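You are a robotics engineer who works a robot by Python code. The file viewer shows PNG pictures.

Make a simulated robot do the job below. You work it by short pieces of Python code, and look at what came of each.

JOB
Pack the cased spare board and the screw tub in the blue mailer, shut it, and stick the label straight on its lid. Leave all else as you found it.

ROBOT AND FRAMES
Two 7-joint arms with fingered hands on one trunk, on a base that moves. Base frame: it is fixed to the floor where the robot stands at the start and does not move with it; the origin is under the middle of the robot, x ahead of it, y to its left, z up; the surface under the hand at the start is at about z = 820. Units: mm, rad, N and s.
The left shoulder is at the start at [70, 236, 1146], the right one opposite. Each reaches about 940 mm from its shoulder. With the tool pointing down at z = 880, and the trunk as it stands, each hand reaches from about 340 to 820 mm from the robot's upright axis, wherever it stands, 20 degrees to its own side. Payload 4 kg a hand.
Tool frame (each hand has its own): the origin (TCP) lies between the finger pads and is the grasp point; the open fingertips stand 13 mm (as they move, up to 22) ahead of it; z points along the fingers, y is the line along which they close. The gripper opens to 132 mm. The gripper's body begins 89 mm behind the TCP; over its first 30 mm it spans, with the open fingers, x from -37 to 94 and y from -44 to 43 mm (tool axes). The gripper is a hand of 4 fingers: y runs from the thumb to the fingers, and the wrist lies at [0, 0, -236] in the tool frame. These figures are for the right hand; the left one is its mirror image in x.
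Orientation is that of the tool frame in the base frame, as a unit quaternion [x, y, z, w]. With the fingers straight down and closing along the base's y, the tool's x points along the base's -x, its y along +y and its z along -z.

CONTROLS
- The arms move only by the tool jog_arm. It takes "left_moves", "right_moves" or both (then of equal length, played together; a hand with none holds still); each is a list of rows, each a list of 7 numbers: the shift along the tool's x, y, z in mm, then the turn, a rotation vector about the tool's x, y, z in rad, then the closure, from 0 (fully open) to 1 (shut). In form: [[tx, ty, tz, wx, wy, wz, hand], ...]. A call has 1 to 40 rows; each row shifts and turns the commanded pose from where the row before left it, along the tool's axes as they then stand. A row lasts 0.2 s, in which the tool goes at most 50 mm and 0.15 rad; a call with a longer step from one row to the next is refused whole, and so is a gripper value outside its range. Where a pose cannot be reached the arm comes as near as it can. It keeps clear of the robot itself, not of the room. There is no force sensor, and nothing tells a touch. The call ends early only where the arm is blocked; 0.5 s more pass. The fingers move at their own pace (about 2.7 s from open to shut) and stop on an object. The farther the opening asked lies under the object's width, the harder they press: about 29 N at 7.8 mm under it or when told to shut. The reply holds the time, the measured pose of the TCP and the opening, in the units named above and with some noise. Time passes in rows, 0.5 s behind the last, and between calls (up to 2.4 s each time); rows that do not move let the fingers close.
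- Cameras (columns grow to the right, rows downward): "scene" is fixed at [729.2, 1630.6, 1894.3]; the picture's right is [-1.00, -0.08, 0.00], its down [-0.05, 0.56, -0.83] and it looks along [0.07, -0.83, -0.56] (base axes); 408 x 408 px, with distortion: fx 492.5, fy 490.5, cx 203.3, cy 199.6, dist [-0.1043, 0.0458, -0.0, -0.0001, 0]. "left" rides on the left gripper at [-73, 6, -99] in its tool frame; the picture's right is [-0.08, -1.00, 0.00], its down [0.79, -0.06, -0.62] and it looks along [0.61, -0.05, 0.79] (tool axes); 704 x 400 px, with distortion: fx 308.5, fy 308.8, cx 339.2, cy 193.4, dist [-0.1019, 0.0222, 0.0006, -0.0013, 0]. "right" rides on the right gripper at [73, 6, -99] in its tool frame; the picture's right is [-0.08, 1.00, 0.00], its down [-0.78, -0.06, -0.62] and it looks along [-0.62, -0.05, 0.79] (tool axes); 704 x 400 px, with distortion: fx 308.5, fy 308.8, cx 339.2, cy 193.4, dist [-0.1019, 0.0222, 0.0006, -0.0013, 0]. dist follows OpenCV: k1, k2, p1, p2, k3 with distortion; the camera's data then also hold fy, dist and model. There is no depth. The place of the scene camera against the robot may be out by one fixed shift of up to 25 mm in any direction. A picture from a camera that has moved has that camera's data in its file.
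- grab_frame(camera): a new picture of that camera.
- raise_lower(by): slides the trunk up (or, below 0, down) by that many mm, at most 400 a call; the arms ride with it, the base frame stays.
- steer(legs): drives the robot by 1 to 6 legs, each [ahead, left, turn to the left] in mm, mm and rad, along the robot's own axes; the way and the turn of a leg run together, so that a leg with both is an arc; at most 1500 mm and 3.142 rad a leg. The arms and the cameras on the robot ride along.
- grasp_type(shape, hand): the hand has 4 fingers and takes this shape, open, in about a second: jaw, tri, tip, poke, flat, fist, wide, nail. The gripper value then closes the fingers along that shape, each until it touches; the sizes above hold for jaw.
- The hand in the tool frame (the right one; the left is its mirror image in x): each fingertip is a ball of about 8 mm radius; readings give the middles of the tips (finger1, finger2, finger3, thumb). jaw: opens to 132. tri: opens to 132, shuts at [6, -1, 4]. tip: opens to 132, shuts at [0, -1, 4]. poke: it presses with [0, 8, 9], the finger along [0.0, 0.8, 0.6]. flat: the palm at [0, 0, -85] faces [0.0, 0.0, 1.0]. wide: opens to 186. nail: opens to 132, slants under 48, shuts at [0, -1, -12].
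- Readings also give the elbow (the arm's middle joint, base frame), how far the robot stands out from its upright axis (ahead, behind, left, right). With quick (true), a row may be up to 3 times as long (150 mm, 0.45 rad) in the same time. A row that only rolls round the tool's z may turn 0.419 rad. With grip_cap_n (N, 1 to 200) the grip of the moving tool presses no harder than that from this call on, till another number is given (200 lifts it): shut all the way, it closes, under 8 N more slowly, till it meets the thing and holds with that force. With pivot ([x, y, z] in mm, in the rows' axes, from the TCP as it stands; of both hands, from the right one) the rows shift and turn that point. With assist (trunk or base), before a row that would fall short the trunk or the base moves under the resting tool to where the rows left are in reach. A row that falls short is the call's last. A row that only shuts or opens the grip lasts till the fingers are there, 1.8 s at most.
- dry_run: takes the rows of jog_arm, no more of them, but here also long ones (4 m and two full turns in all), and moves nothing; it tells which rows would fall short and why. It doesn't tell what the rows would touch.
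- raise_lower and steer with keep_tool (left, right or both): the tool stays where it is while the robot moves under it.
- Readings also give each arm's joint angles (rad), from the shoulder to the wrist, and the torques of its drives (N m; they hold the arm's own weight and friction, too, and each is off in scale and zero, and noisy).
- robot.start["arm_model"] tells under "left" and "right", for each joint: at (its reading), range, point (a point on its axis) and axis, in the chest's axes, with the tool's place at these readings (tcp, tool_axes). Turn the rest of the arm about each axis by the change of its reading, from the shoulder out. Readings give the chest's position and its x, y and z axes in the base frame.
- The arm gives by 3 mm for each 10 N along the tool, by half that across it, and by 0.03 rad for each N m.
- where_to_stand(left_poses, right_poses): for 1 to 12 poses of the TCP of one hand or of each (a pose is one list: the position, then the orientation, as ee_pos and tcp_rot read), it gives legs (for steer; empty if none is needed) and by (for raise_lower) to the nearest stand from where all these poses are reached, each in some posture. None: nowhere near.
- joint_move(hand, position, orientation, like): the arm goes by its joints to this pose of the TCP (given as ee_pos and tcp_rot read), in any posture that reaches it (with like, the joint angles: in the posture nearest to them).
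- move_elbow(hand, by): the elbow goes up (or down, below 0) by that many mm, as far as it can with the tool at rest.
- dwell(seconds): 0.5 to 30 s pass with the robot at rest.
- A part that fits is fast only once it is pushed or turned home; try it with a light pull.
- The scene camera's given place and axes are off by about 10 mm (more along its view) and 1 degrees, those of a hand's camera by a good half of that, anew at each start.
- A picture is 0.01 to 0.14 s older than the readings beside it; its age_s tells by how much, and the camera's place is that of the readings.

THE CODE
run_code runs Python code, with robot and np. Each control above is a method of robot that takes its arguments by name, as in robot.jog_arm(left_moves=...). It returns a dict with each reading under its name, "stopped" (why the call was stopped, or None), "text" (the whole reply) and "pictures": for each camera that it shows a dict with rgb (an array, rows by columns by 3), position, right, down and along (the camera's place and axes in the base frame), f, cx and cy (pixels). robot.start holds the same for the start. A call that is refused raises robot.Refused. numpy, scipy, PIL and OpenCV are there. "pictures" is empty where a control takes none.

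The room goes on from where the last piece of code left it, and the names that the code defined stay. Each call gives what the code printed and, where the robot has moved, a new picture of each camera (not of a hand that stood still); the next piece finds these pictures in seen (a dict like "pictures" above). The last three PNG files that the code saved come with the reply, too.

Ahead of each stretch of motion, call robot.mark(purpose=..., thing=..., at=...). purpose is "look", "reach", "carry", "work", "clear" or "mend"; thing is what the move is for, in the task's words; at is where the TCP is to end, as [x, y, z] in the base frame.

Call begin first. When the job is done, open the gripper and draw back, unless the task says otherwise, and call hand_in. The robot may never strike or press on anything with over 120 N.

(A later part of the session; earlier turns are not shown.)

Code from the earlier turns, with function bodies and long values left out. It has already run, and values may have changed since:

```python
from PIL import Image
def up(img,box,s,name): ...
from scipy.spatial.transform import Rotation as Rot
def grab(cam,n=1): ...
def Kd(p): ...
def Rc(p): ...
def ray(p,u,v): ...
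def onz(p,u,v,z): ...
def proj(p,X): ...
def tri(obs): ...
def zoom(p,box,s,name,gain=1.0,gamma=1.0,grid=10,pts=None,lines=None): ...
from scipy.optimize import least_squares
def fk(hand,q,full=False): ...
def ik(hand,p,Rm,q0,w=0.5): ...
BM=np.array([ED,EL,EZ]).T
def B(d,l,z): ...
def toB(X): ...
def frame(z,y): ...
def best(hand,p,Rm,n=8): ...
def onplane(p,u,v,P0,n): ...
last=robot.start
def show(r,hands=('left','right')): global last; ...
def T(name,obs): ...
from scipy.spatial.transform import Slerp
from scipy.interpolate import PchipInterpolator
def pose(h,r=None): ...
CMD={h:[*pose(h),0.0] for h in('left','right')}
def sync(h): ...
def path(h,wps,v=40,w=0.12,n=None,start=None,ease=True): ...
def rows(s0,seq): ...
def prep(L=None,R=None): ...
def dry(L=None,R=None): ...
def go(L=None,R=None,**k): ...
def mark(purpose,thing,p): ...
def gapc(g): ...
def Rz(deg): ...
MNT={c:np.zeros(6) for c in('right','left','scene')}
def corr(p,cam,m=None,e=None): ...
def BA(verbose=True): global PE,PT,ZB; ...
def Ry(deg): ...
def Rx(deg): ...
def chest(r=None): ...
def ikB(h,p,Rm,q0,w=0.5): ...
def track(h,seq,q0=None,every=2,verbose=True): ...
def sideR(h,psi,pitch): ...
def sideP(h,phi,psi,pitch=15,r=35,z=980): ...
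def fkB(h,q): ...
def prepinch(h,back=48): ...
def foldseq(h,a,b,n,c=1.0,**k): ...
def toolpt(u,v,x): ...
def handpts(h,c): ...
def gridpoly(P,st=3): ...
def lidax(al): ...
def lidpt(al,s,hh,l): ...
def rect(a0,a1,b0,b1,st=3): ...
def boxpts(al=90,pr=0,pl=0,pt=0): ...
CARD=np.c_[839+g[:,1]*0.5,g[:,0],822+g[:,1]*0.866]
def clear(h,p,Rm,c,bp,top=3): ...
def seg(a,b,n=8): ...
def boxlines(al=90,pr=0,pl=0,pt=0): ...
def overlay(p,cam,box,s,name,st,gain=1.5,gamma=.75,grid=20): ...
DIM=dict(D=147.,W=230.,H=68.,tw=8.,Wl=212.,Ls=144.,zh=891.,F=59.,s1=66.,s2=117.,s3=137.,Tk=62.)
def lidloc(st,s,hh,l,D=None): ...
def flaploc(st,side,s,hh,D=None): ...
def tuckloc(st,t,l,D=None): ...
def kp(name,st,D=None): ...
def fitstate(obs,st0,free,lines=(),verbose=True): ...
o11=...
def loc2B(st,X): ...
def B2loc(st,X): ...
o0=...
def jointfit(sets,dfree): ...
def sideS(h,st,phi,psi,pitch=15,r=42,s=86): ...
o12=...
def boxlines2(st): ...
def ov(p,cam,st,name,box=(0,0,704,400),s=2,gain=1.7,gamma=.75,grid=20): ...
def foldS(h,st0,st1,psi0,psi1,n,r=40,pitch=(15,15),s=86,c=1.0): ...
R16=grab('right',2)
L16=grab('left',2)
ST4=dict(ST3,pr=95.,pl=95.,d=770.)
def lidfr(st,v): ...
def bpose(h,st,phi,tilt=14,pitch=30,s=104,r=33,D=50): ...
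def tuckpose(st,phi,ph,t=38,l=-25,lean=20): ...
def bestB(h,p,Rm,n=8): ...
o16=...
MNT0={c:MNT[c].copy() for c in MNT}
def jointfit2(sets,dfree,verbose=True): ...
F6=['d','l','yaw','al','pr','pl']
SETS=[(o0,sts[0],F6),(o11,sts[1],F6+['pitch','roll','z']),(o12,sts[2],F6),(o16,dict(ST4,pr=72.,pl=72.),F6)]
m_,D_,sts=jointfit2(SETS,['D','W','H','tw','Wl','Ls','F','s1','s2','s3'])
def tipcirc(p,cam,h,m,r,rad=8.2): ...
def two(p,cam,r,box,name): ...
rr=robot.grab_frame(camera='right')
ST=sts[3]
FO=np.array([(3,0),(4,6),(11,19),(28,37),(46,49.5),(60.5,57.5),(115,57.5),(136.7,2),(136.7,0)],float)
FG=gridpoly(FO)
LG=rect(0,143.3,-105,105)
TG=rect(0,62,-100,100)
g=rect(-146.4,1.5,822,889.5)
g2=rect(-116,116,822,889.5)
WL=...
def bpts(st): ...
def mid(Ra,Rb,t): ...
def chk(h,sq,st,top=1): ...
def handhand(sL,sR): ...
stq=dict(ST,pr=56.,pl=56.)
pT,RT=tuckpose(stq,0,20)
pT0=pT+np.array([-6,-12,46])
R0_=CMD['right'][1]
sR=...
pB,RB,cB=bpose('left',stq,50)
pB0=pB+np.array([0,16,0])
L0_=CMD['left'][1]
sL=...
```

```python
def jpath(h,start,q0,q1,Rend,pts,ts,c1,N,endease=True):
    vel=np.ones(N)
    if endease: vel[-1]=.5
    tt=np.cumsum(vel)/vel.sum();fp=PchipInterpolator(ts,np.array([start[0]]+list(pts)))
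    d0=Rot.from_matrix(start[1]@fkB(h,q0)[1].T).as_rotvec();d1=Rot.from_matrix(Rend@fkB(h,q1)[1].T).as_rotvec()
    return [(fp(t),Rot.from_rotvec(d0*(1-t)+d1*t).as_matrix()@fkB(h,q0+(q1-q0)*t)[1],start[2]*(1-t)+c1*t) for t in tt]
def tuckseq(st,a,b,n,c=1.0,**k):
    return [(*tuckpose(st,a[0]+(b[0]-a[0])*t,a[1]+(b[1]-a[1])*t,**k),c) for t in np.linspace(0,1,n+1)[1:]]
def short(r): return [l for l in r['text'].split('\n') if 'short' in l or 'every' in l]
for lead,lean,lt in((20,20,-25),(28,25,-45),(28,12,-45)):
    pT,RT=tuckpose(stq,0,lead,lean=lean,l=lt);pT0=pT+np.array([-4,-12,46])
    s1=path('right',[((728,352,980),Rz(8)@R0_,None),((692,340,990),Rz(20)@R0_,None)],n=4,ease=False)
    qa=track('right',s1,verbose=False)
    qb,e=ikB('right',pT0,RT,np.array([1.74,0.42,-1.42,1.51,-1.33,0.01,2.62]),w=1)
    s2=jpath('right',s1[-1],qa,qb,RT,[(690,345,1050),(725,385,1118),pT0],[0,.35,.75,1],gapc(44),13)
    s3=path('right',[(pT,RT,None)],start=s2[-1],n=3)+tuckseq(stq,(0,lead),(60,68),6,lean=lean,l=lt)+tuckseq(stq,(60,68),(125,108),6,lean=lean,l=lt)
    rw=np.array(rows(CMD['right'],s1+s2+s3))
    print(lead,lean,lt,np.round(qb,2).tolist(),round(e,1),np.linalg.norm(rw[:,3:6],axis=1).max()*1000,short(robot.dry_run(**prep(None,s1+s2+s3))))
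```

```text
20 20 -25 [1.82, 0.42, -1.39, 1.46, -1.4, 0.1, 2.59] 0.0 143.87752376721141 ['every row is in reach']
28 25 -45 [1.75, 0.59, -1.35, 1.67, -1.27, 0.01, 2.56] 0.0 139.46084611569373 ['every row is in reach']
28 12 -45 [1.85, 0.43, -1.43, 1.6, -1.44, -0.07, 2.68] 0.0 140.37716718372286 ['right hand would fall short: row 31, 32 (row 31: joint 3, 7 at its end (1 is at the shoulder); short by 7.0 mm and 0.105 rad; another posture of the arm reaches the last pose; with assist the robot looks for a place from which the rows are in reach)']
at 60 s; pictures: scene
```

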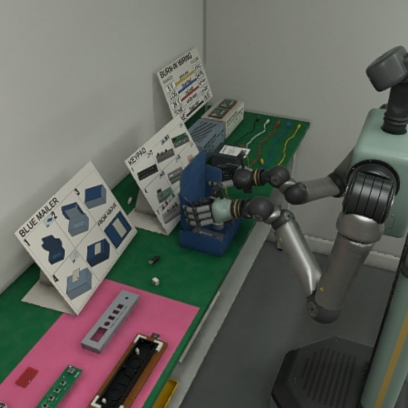

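```python
lead,lean,lt=20,24,-22
pT,RT=tuckpose(stq,0,lead,lean=lean,l=lt);pT0=pT+np.array([-3,-12,46])
s1=path('right',[((728,352,980),Rz(8)@R0_,None),((692,340,990),Rz(20)@R0_,None)],n=4,ease=False)
qa=track('right',s1,verbose=False)
qb,e=ikB('right',pT0,RT,np.array([1.74,0.42,-1.42,1.51,-1.33,0.01,2.62]),w=1)
s2=jpath('right',s1[-1],qa,qb,RT,[(690,345,1050),(722,390,1120),pT0],[0,.35,.75,1],gapc(44),13)
s3=path('right',[(pT,RT,None)],start=s2[-1],n=3)+tuckseq(stq,(0,lead),(60,68),6,lean=lean,l=lt)+tuckseq(stq,(60,68),(125,108),6,lean=lean,l=lt)
sR=s1+s2
t=short(robot.dry_run(**prep(sL,sR+s3)));print(t)
chk('right',sR,stq);handhand(sL,sR)
for phi,ph in((60,68),(90,86),(125,108)): print(clear('right',*tuckpose(stq,phi,ph,lean=lean,l=lt),1.0,bpts(dict(stq,pt=phi)),4))
if t==['every row is in reach']:
    mark('reach','tuck flap of the blue mailer',pT0)
    r=go(sL,sR)
    R17=grab('right',3);L17=grab('left',3)
    ov(R17,'right',stq,'a.png');ov(L17,'left',stq,'b.png')
```

```text
['every row is in reach']
right 0:-6 flapR-fd 1:-2 flapR-tip2 2:-0 flapR-tip0 3:8 flapR-tip0 4:11 flapR-tip1 5:13 flapR-tip1 6:10 flapR-tip2 7:18 flapR-tip2 8:32 flapR-tip2 9:48 flapR-tip2 10:39 tuck-tip2 11:26 tuck-tip2 12:20 tuck-tip2 13:14 tuck-tip2 14:11 tuck-tip2 15:19 tuck-tip2 16:26 tuck-ttip
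hand-hand [95, 124, 151, 174, 198, 218, 233, 248, 261, 268, 271, 267, 260, 246, 224, 186, 167]
[(-2.4, 'tuck', 'tip0'), (20.1, 'lid', 'tip2'), (62.3, 'flapR', 'tip2'), (107.5, 'flapL', 'tip0')]
[(-2.2, 'tuck', 'tip2'), (17.8, 'lid', 'tip2'), (59.9, 'flapR', 'tip2'), (105.8, 'flapL', 'tip0')]
[(-4.9, 'tuck', 'tip2'), (13.5, 'lid', 'tip2'), (42.9, 'walls', 'palm'), (45.5, 'flapR', 'block')]
t 64.6 stopped None
left B [774.9 613.4 995.7] gap 33.1 jaw z [-0.209, -0.841, -0.499] y [0.973, -0.23, -0.021]
   q [1.63, 0.501, -1.925, 0.75, -1.25, 1.316, 1.74] elbowB [ 528.8  828.2 1233.3] tq [25.33, -0.07, 5.19, -2.98, -0.16, 0.96, -0.12]
right B [ 768.3  434.2 1122.3] gap 42.5 jaw z [0.295, 0.409, -0.863] y [0.945, 0.008, 0.326]
   q [1.765, 0.461, -1.318, 1.511, -1.388, 0.087, 2.588] elbowB [ 516.3   89.5 1294.6] tq [16.83, 0.47, 8.81, -0.2, 1.46, 0.03, -0.04]
   err [-2.3  0.4 -1.1] [5. 1. 2.] mrad; rows 17
   err [-1.2  2.9  1.5] [ 0. -3. -2.] mrad; rows 17
at 65 s; pictures: scene, right, left, a.png, b.png
```

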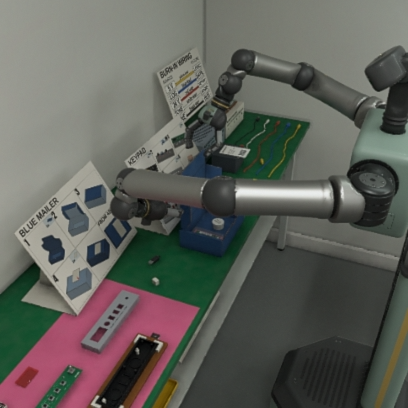

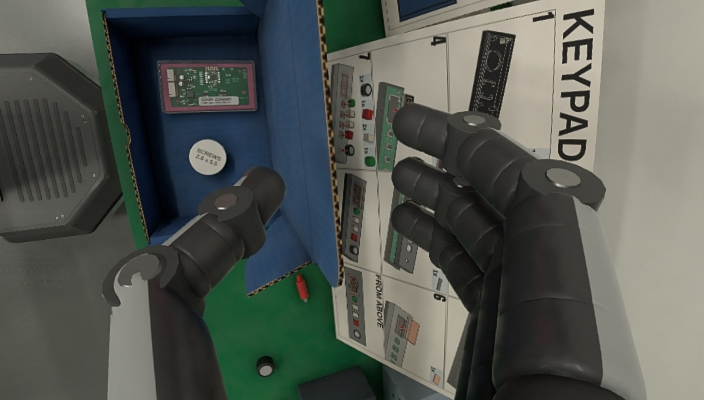

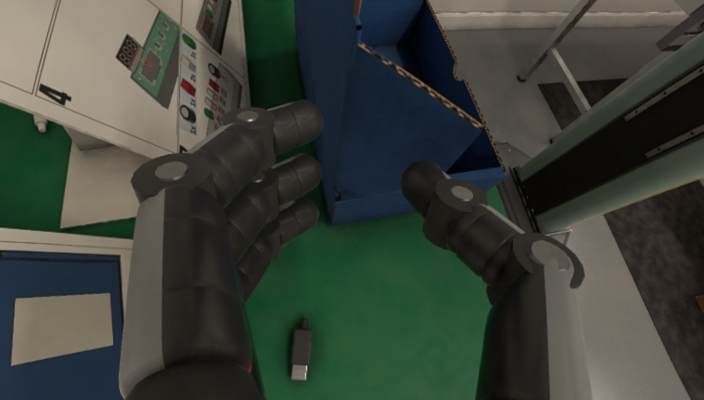

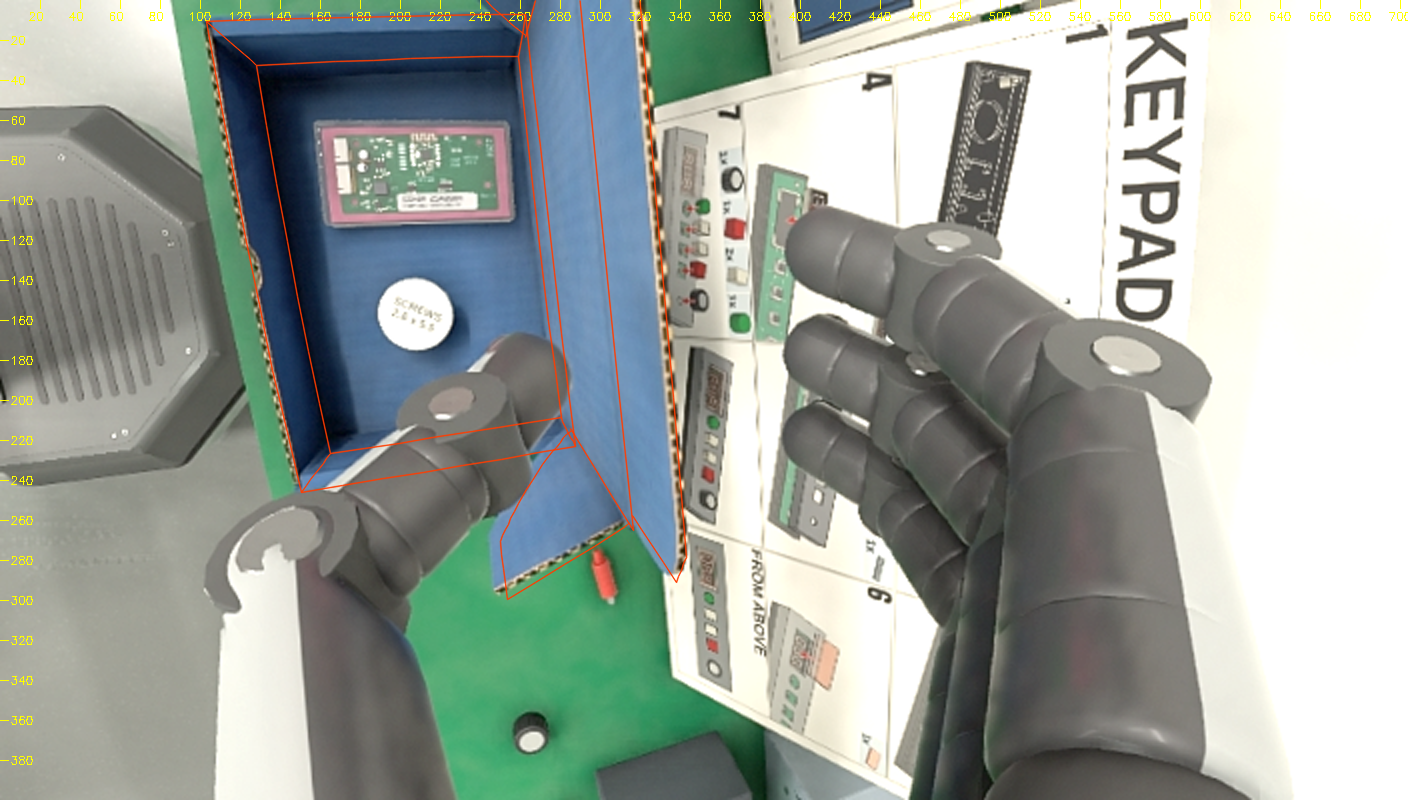

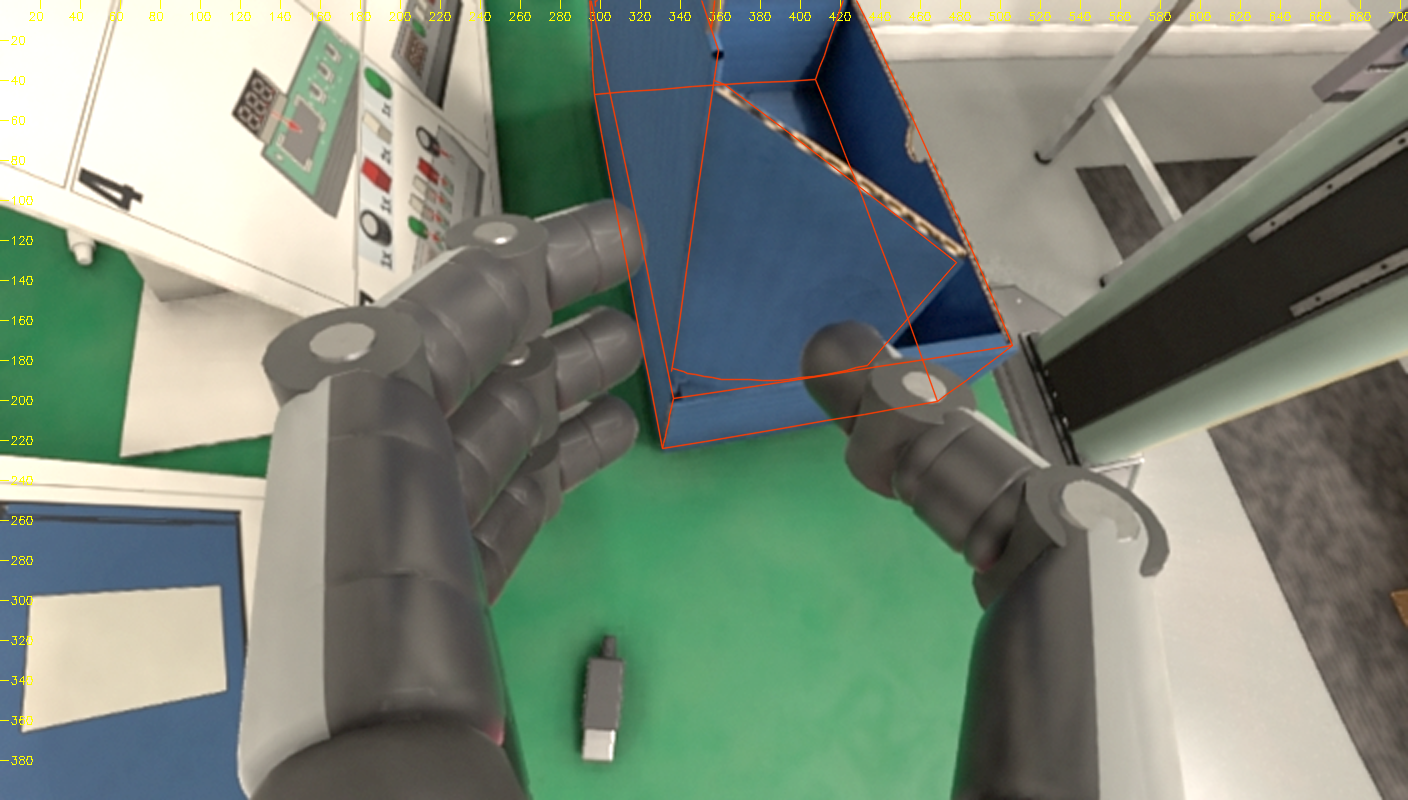

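```python
ST=dict(stq,pr=59.,pl=59.)
K=dict(lean=lean,l=lt)
sq=path('right',[(pT,RT,gapc(16))],n=4)+[(pT,RT,gapc(7)),(*tuckpose(ST,2,20,**K),1.0)]
mark('reach','tuck flap of the blue mailer',pT)
r=go(R=sq,grip_cap_n=25)
print(r['right_fingertips'])
sq=tuckseq(ST,(2,20),(60,68),7,**K)
sq=[(p+np.array([0,0,-1.5]),Rm,c) for p,Rm,c in sq]
mark('work','tuck flap of the blue mailer',sq[-1][0])
r=go(R=sq)
print(r['right_fingertips'])
R18=grab('right',2);L18=grab('left',2)
ov(R18,'right',dict(ST,pt=60),'a.png');ov(L18,'left',dict(ST,pt=60),'b.png')
```

```text
t 67.2 stopped None
right B [ 770.8  444.  1075.4] gap 7.2 jaw z [0.294, 0.41, -0.864] y [0.946, 0.006, 0.324]
   q [1.738, 0.466, -1.429, 1.555, -1.262, 0.063, 2.616] elbowB [ 515.3   87.1 1284. ] tq [16.26, 0.39, 9.0, 0.15, 1.54, -0.15, 0.07]
   err [-0.4  0.7  0.5] [ 1. -1. -4.] mrad; rows 6
[[23.7, 9.9, 4.0], [0.4, 7.7, 3.5], [-24.0, 6.6, 2.5], [0.0, -7.4, 1.1]]
t 69.1 stopped None
right B [ 735.3  443.8 1061.7] gap 6.2 jaw z [0.841, 0.416, -0.348] y [0.386, -0.01, 0.922]
   q [1.463, 0.768, -1.627, 2.231, -0.365, -0.967, 2.025] elbowB [ 466.1    0.7 1197. ] tq [8.15, 1.29, 3.33, 0.32, -1.05, 0.23, -0.17]
   err [-2.3  0.9  8.2] [13. -7. -6.] mrad; rows 7
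[[23.2, 13.1, 6.2], [0.0, 10.3, 3.7], [-23.3, 5.6, 4.1], [-0.8, -5.2, -0.8]]
at 69 s; pictures: scene, right, a.png, b.png
```

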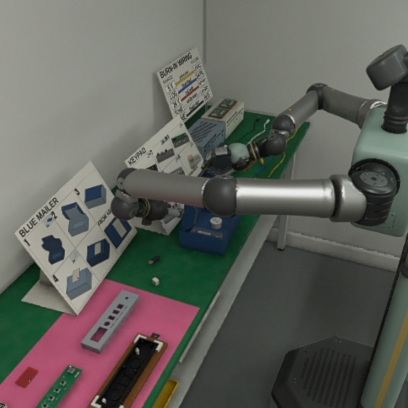

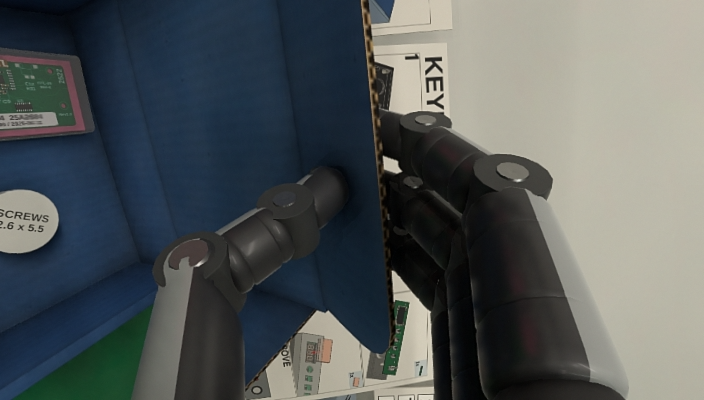

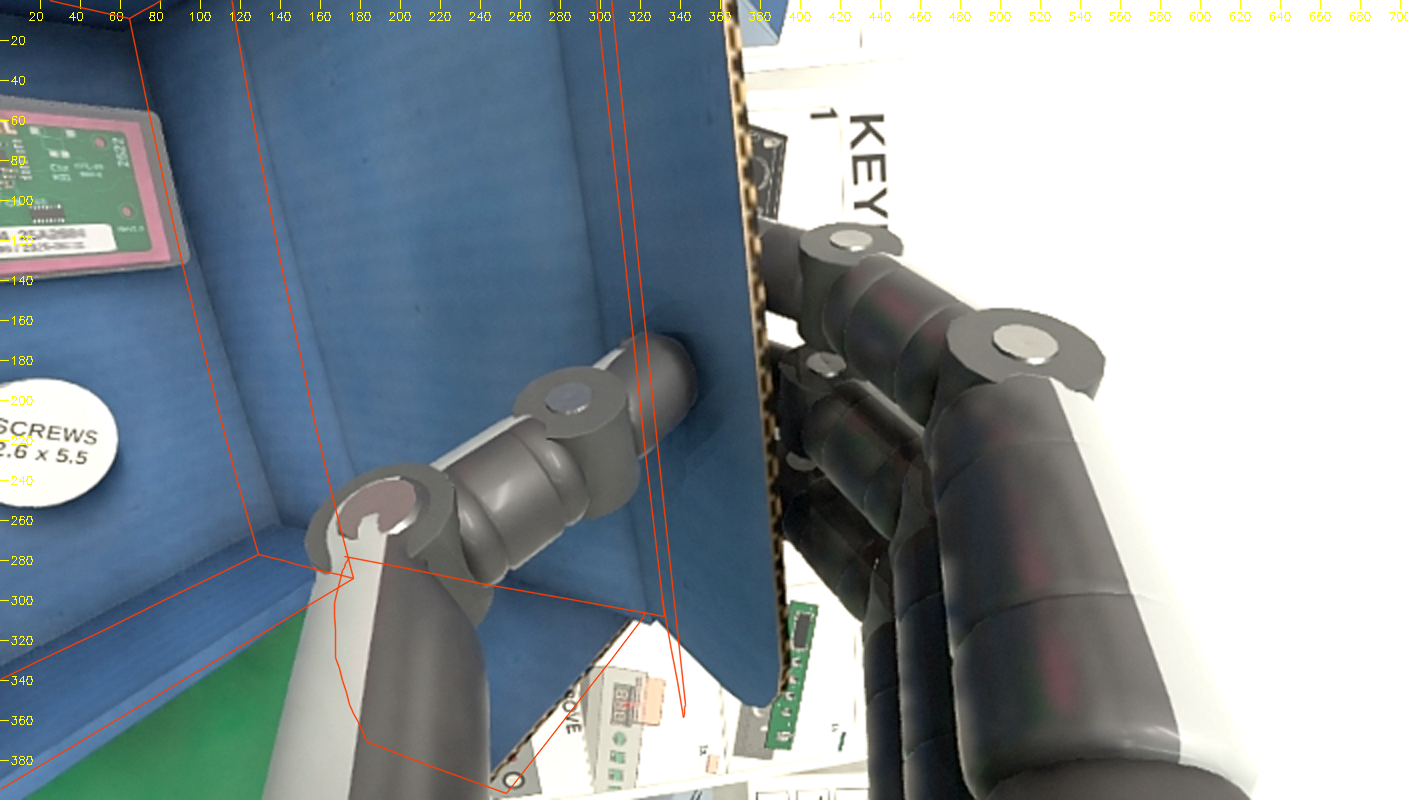

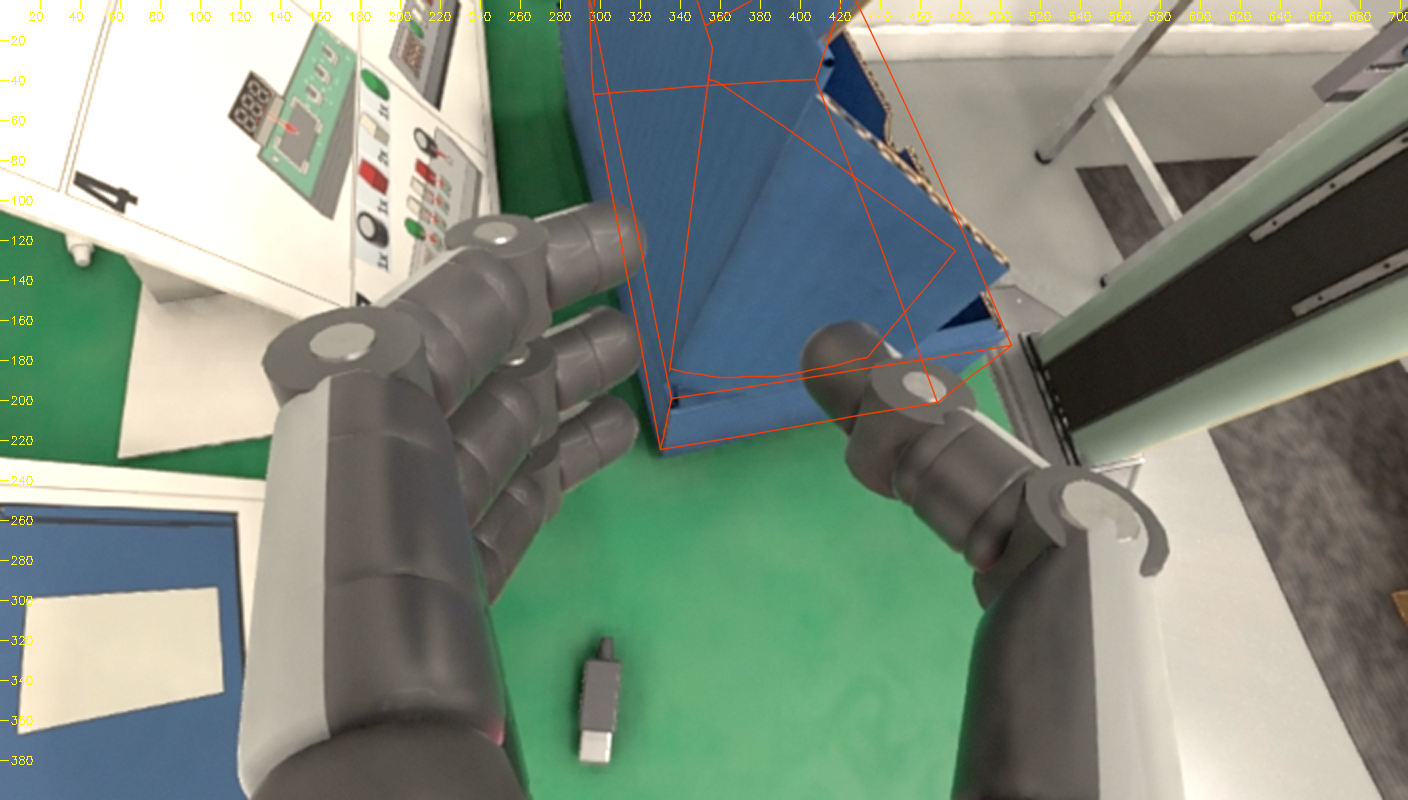

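```python
zoom(R18,(40,0,460,400),3,'a.png',gain=2.2,gamma=.7,grid=20)
zoom(L18,(260,0,540,250),4,'b.png',gain=2.2,gamma=.7,grid=20)
def tl(t,l0=-80,l1=80): return lambda st:(loc2B(st,tuckloc(st,t,l0)),loc2B(st,tuckloc(st,t,l1)))
def hl(): return lambda st:(loc2B(st,[-1.5,-100,891]),loc2B(st,[-1.5,100,891]))
o18=[(R18,'right',{'iBb_R':(139,263),'lid_R':(324,311),'f2_R':(247,390)}),(L18,'left',{'lid_L':(414,30),'f3_L':(410,48),'f2_L':(504,134),'Bb_L':(331,228),'Bt_L':(337,204),'Ft_L':(503,168)})]
ST18=fitstate(o18,dict(ST,al=82.,pt=35.),['d','l','yaw','al','pr','pl','pt','pitch','z'],lines=[(R18,'right',tl(62),[(366,0),(381,170),(393,320)]),(R18,'right',tl(0),[(276,0),(300,160),(320,290)]),(R18,'right',hl(),[(119,0),(140,100),(176,240)])])
p,Rm=pose('right');X=B2loc(ST18,p+np.array(last['right_fingertips'])@Rm.T)
o=tuckloc(ST18,0,0);e=tuckloc(ST18,1,0)-o;n=np.cross(e,[0,1,0]);print([((x-o)@e).round(1) for x in X],[((x-o)@n).round(1) for x in X])
print(toB(last['chest position']))
def wrench(h,r,tq0):
    q=np.array(r[h+'_joint angles']);p0,R0=fkB(h,q);J=np.zeros((6,7))
    for i in range(7):
        dq=q.copy();dq[i]+=1e-4;p1,R1_=fkB(h,dq);J[:3,i]=(p1-p0)/1e-4/1000;J[3:,i]=Rot.from_matrix(R1_@R0.T).as_rotvec()/1e-4
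    return J
print(np.round(wrench('right',last,None)[:3]*100))
```

```text
{'d': 777.1, 'l': 471.2, 'yaw': 4.2, 'al': 81.8, 'pr': 52.0, 'pl': 58.2, 'pt': 25.5, 'pitch': 0.4, 'roll': 0.0, 'z': 0.2}
[-0.6 -3.6 -0.2 -2.  -0.3  3.2 -0.2  0.2  1.4 -1.2 -1.9  0.  -0.5  0.7
 -1.7  0.7  0.  -1.   0.1 -0.4  0.3 -0.4 -0.2 -0.7  3.2  1.4 -0.2]
[np.float64(47.3), np.float64(40.4), np.float64(30.2), np.float64(34.9)] [np.float64(-5.3), np.float64(-5.5), np.float64(-5.7), np.float64(9.6)]
[ 135.   457.7 1227.8]
[[ 16.  22.  13. -44.   4. -12.   0.]
 [ -0. -55.   7.  28.   8.  19.  -0.]
 [ 53.  -2.  53.   5.  19.  -6.  -0.]]
at 69 s; pictures: a.png, b.png
```

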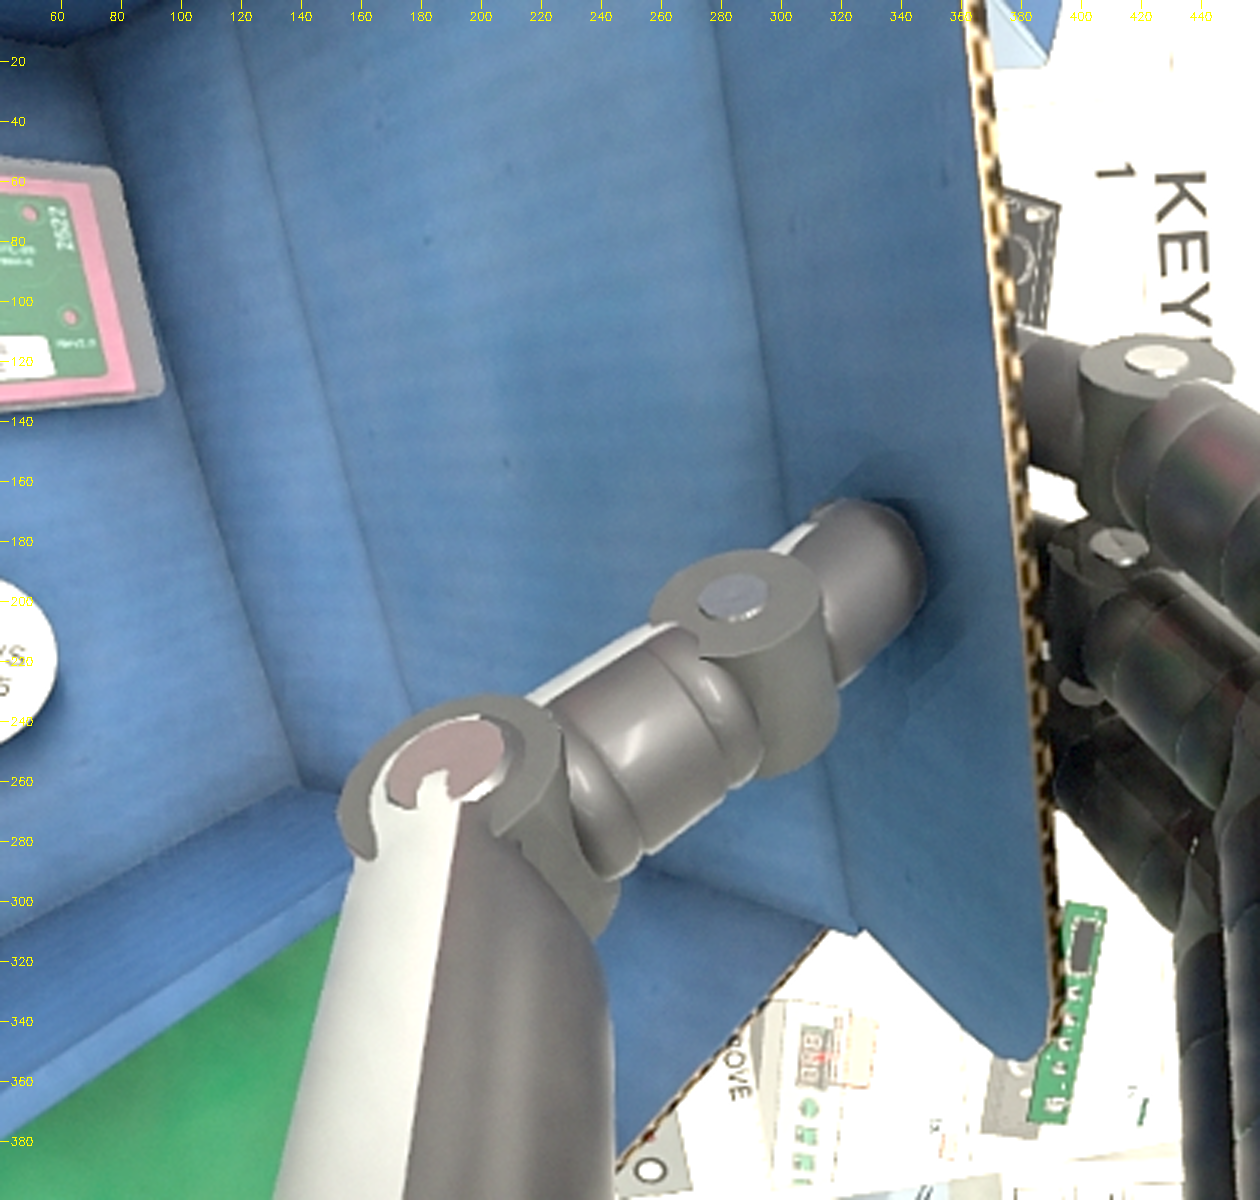

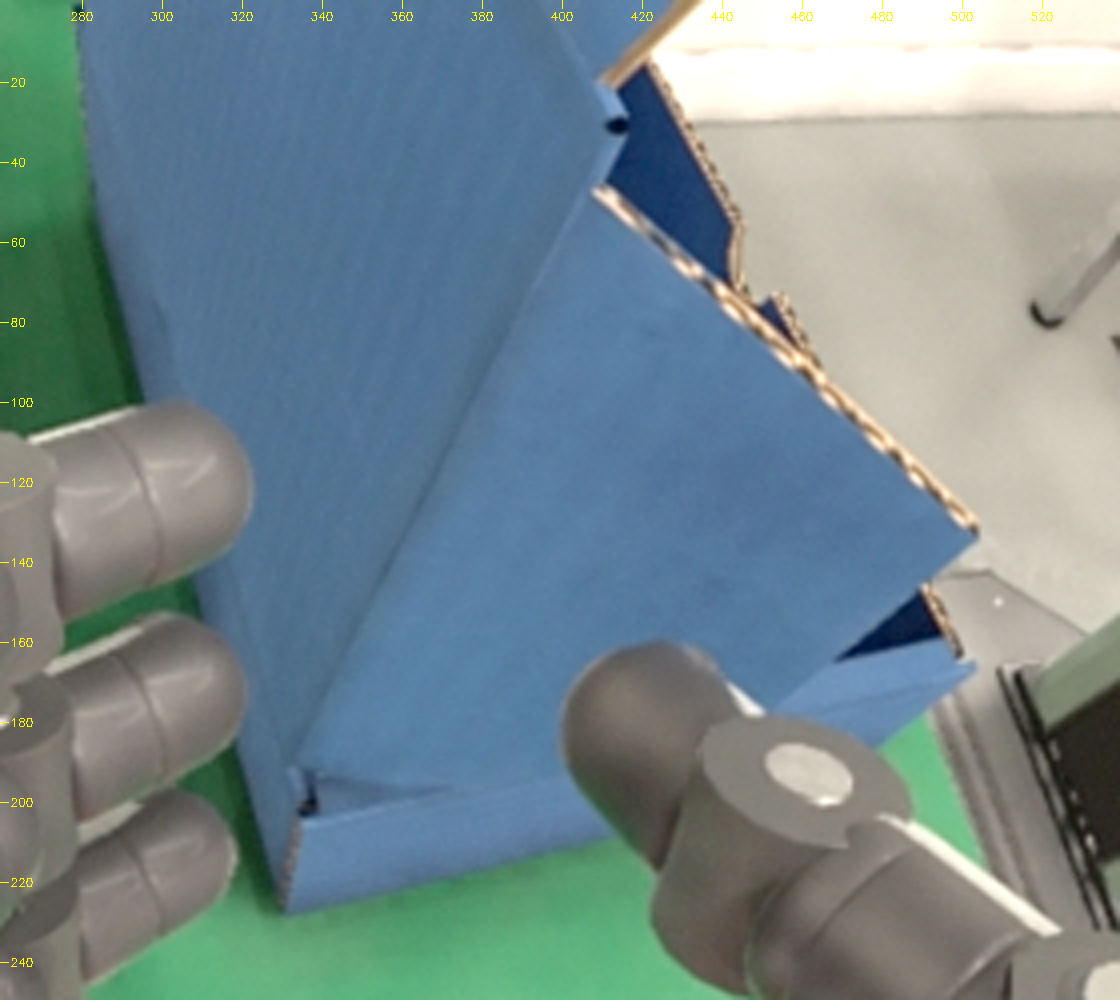

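```python
stt=dict(ST,d=777.,l=470.,yaw=2.,al=87.)
K=dict(lean=lean,l=-24.5,t=37)
pa,Ra=tuckpose(stt,70,80,**K);pb,Rb=tuckpose(stt,95,95,**K)
print(CMD['right'][0],pa,pb)
sq=path('right',[(pa,Ra,None),(pb,Rb,None)],n=6,ease=False)
mark('work','tuck flap of the blue mailer',pb)
print(short(robot.dry_run(**prep(None,sq+tuckseq(stt,(95,95),(128,112),4,**K)))))
r=go(R=sq)
R19=grab('right',2);L19=grab('left',2)
s_=dict(ST18,al=87,pt=85,pr=59)
ov(R19,'right',s_,'a.png');ov(L19,'left',s_,'b.png')
```

```text
[ 737.6  442.9 1053.5] [ 732.3  442.7 1045.2] [ 731.1  442.7 1028.6]
['every row is in reach']
t 70.7 stopped None
right B [ 728.8  442.9 1032.3] gap 5.1 jaw z [0.89, 0.438, 0.128] y [-0.135, -0.015, 0.991]
   q [1.15, 0.623, -2.028, 2.04, 1.21, -0.571, 0.637] elbowB [ 459.2   37.2 1092.8] tq [9.76, 1.65, 4.16, 1.98, 0.47, -0.2, 0.01]
   err [-2.3  0.3  3.7] [10.  4.  2.] mrad; rows 6
at 71 s; pictures: scene, right, a.png, b.png
```

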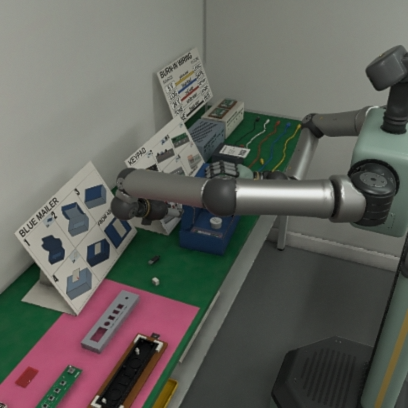

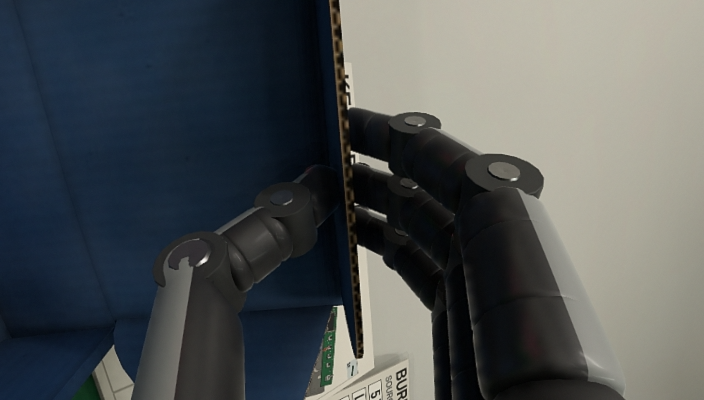

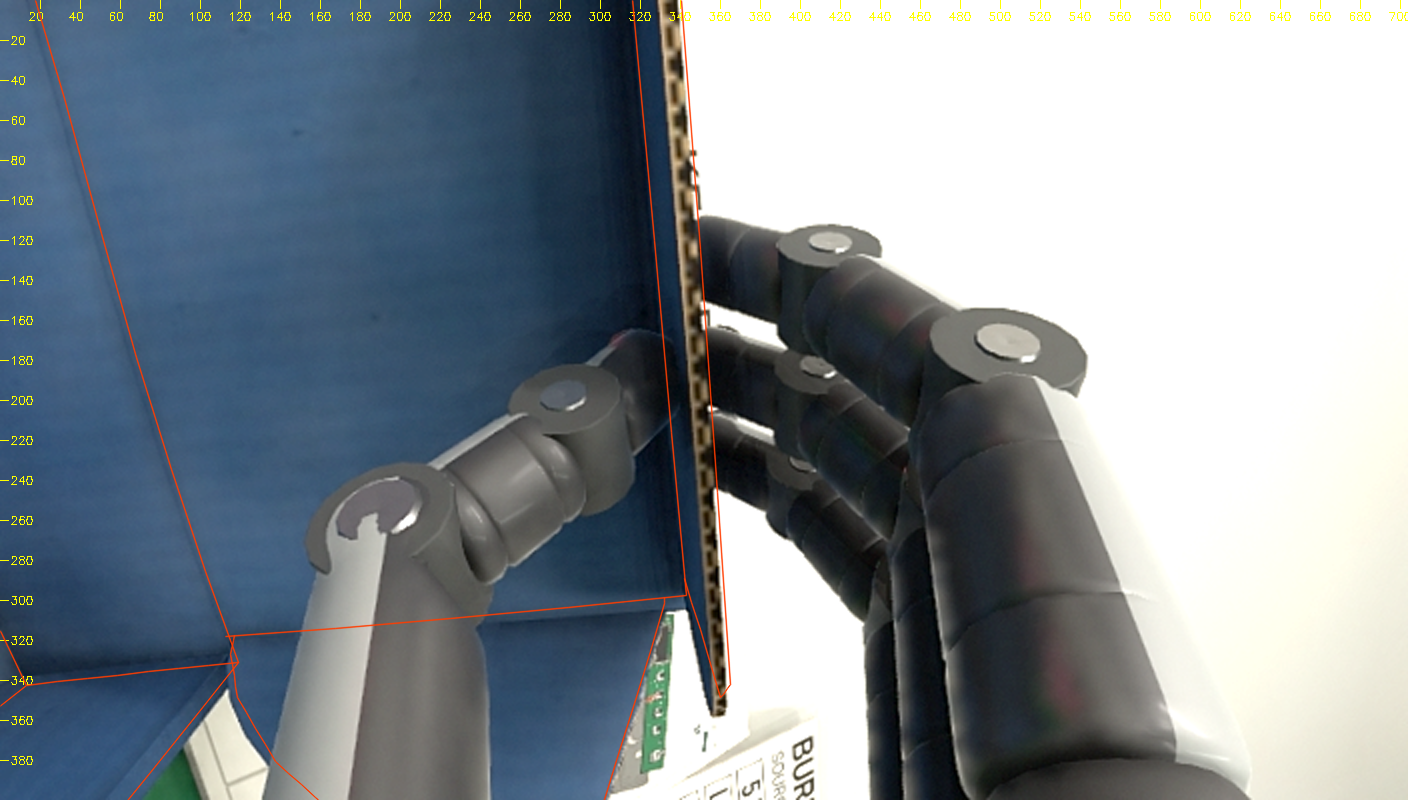

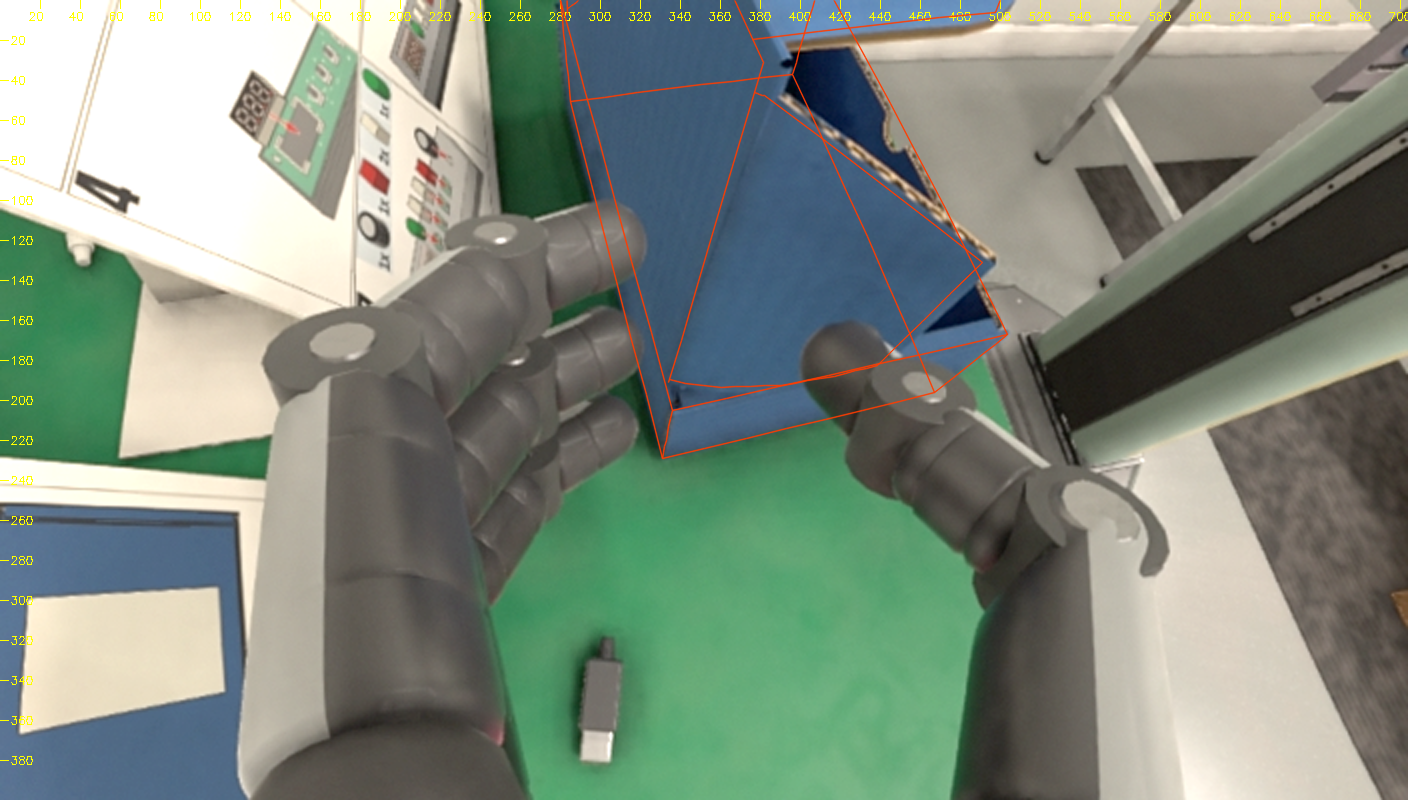

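```python
stt=dict(stt,al=86.5)
sq=tuckseq(stt,(95,95),(119,110),3,**K)
mark('work','tuck flap of the blue mailer',sq[-1][0])
r=go(R=sq,grip_cap_n=15)
R20=grab('right',2);L20=grab('left',2)
s_=dict(ST18,al=85,pt=112,pr=59)
ov(R20,'right',s_,'a.png');ov(L20,'left',s_,'b.png')
```

```text
t 71.8 stopped None
right B [ 733.1  442.8 1016.5] gap 4.1 jaw z [0.827, 0.428, 0.365] y [-0.397, -0.016, 0.918]
   q [0.906, 0.565, -1.862, 1.801, 1.251, -0.192, 0.525] elbowB [ 433.7   60.2 1028.3] tq [9.18, 1.28, 4.92, 2.71, 0.06, -0.19, 0.07]
   err [-2.3 -0.   3.4] [ 5.  2. -7.] mrad; rows 3
at 72 s; pictures: scene, right, a.png, b.png
```

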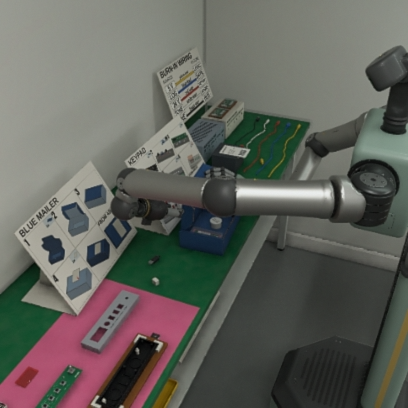

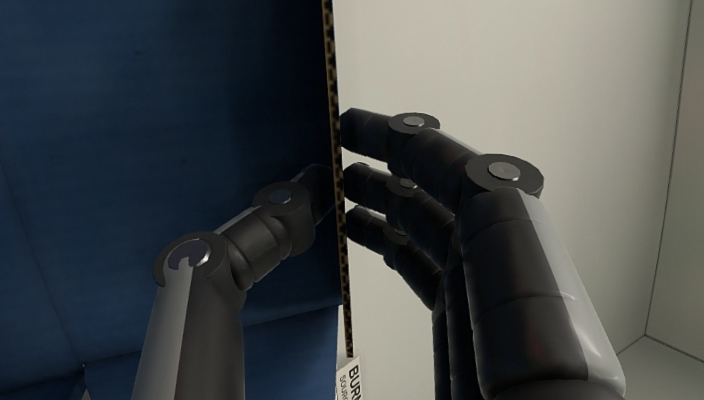

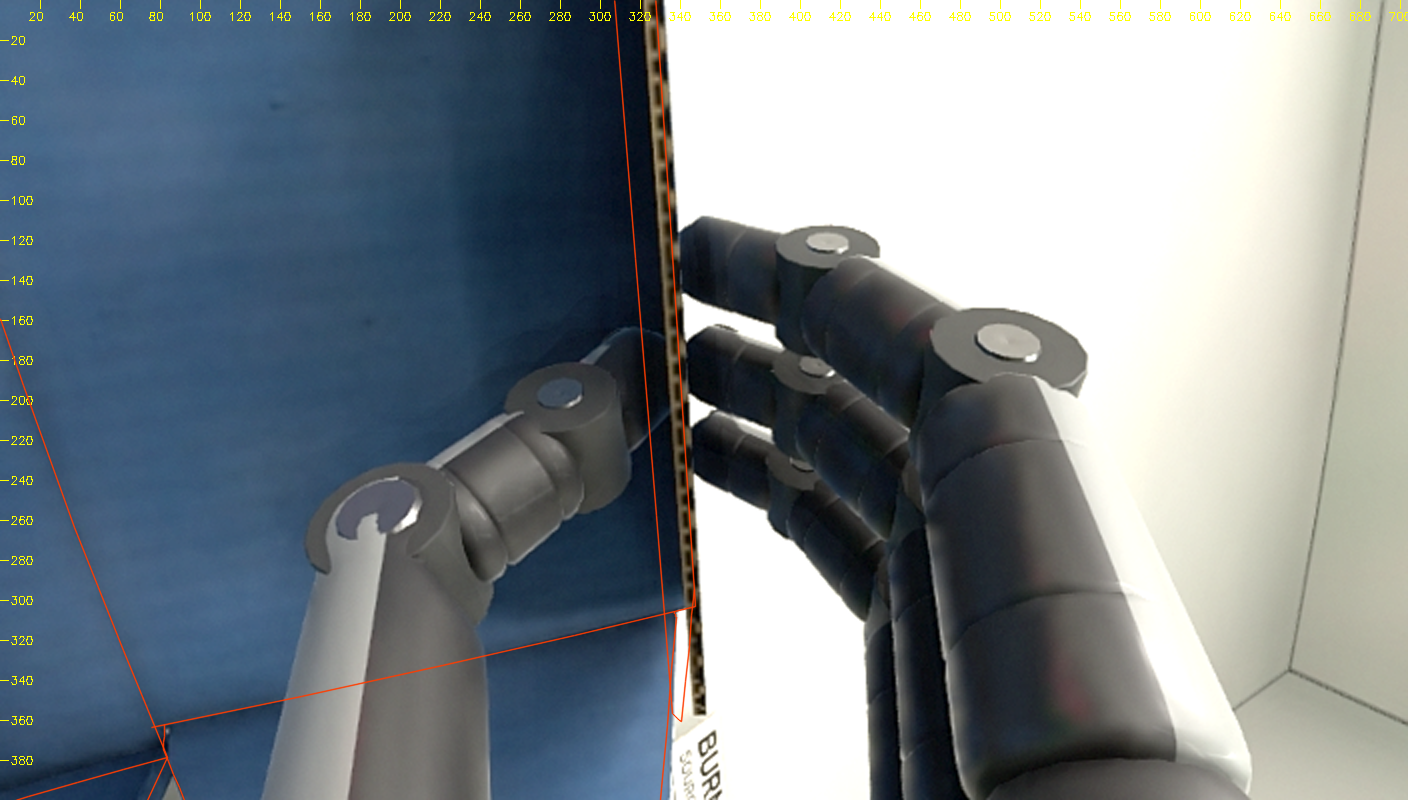

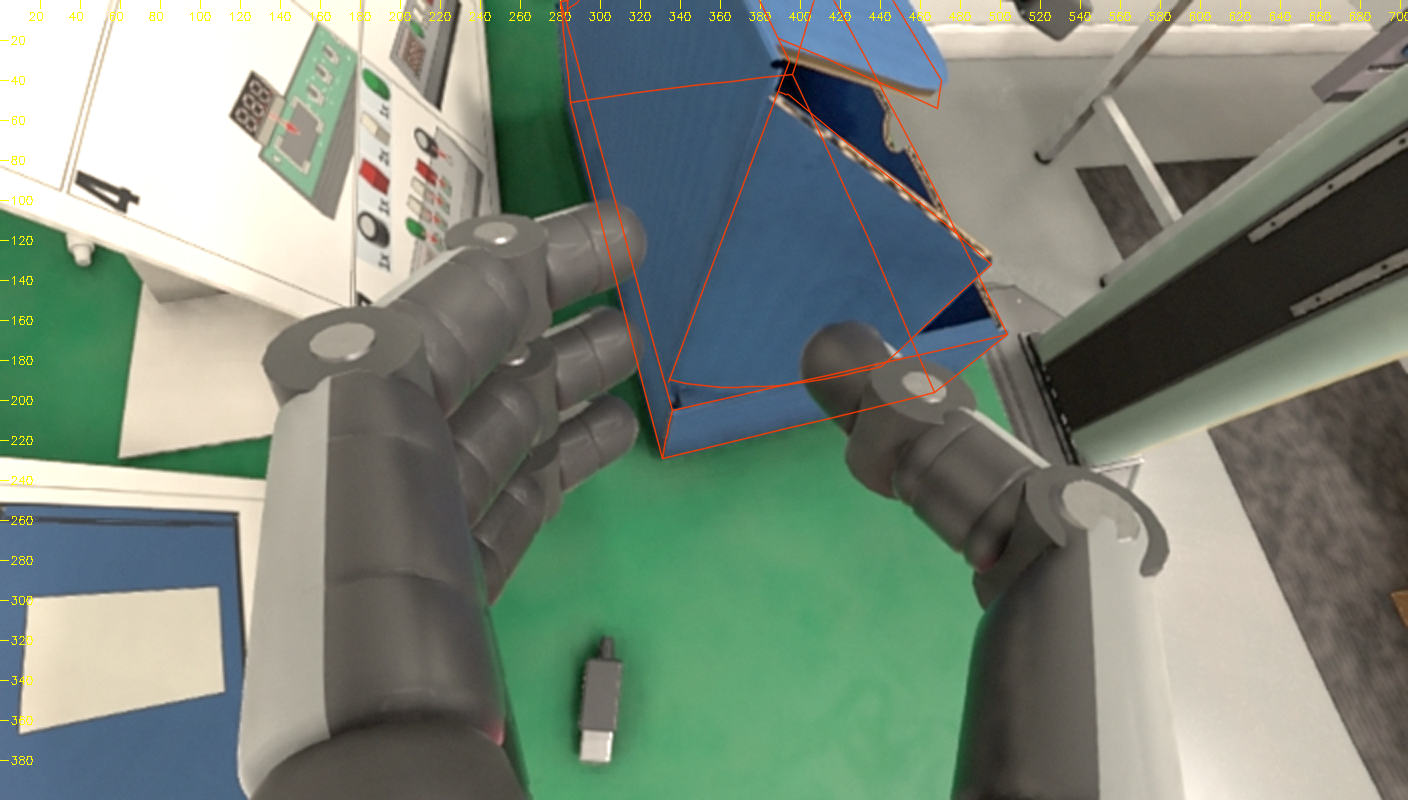

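```python
ST=dict(ST18,al=88.,pt=52.,pr=59.,pl=59.,pitch=0.,z=0.)
def tuckfinger(st,phi,ph,g,t=39,l=-26,lean=24):
    p,Rm=tuckpose(st,phi,ph,t=t,l=l,lean=lean);return p-Rm[:,1]*(g/2-1.5),Rm,gapc(g)
stq=dict(stt,al=88.)
s1=[tuckfinger(stt,108,106,10),tuckfinger(stt,92,100,19),tuckfinger(stq,75,93,28),tuckfinger(stq,60,86,36),tuckfinger(stq,46,80,38)]
p,Rm,c=s1[-1]
s1+=[(p+np.array([-22,-12,8]),mid(Rm,RT,.1),c),(p+np.array([-48,-36,10]),mid(Rm,RT,.2),c)]
pB,RB,cB=bpose('right',ST,52);pB0=pB+np.array([0,-15,0]);print(pB0)
qa=track('right',s1,verbose=False)
qb,e=ikB('right',pB0,RB,np.array([1.6,0.5,-1.85,0.8,-1.25,1.25,1.75]),w=1);print(qa,qb,e)
s2=jpath('right',s1[-1],qa,qb,RB,[(695,325,1045),(745,285,1008),pB0],[0,.35,.7,1],cB,13)
sR=s1+s2
rw=np.array(rows(CMD['right'],sR));print(np.linalg.norm(rw[:,3:6],axis=1).max()*1000,np.linalg.norm(rw[:,:3],axis=1).max())
chk('right',sR,ST)
s3=[bpose('right',ST,ph) for ph in(55,75,97)]+[bpose('right',dict(ST,al=a),97) for a in np.linspace(82,34,9)]
s3L=[bpose('left',ST,ph) for ph in(55,75,97)]+[bpose('left',dict(ST,al=a),97) for a in np.linspace(82,34,9)]
print(short(robot.dry_run(**prep(s3L,sR+s3))))
```

```text
[788.9 326.9 997.1]
[ 1.3  1.  -1.6  2.4 -0.1 -1.   1.7] [ 1.6  0.3 -2.2  0.6 -0.9  1.5  1.9] 0.017176065914027427
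148.35298641951792 35.44009029333871
right 0:12 tuck-tip2 1:5 tuck-tip2 2:-8 tuck-tip2 3:-8 tuck-fd 4:-1 tuck-fd 5:-3 tuck-tip1 6:5 tuck-tip2 7:3 tuck-tip2 8:8 tuck-tip2 9:15 tuck-tip1 10:23 tuck-tip1 11:28 tuck-tip0 12:32 tuck-fd 13:27 flapR-tip1 14:23 flapR-tip0 15:24 flapR-tip0 16:26 flapR-tip0 17:26 flapR-tip0 18:22 flapR-ttip 19:16 flapR-ttip
['every row is in reach']
at 72 s; pictures: scene
```

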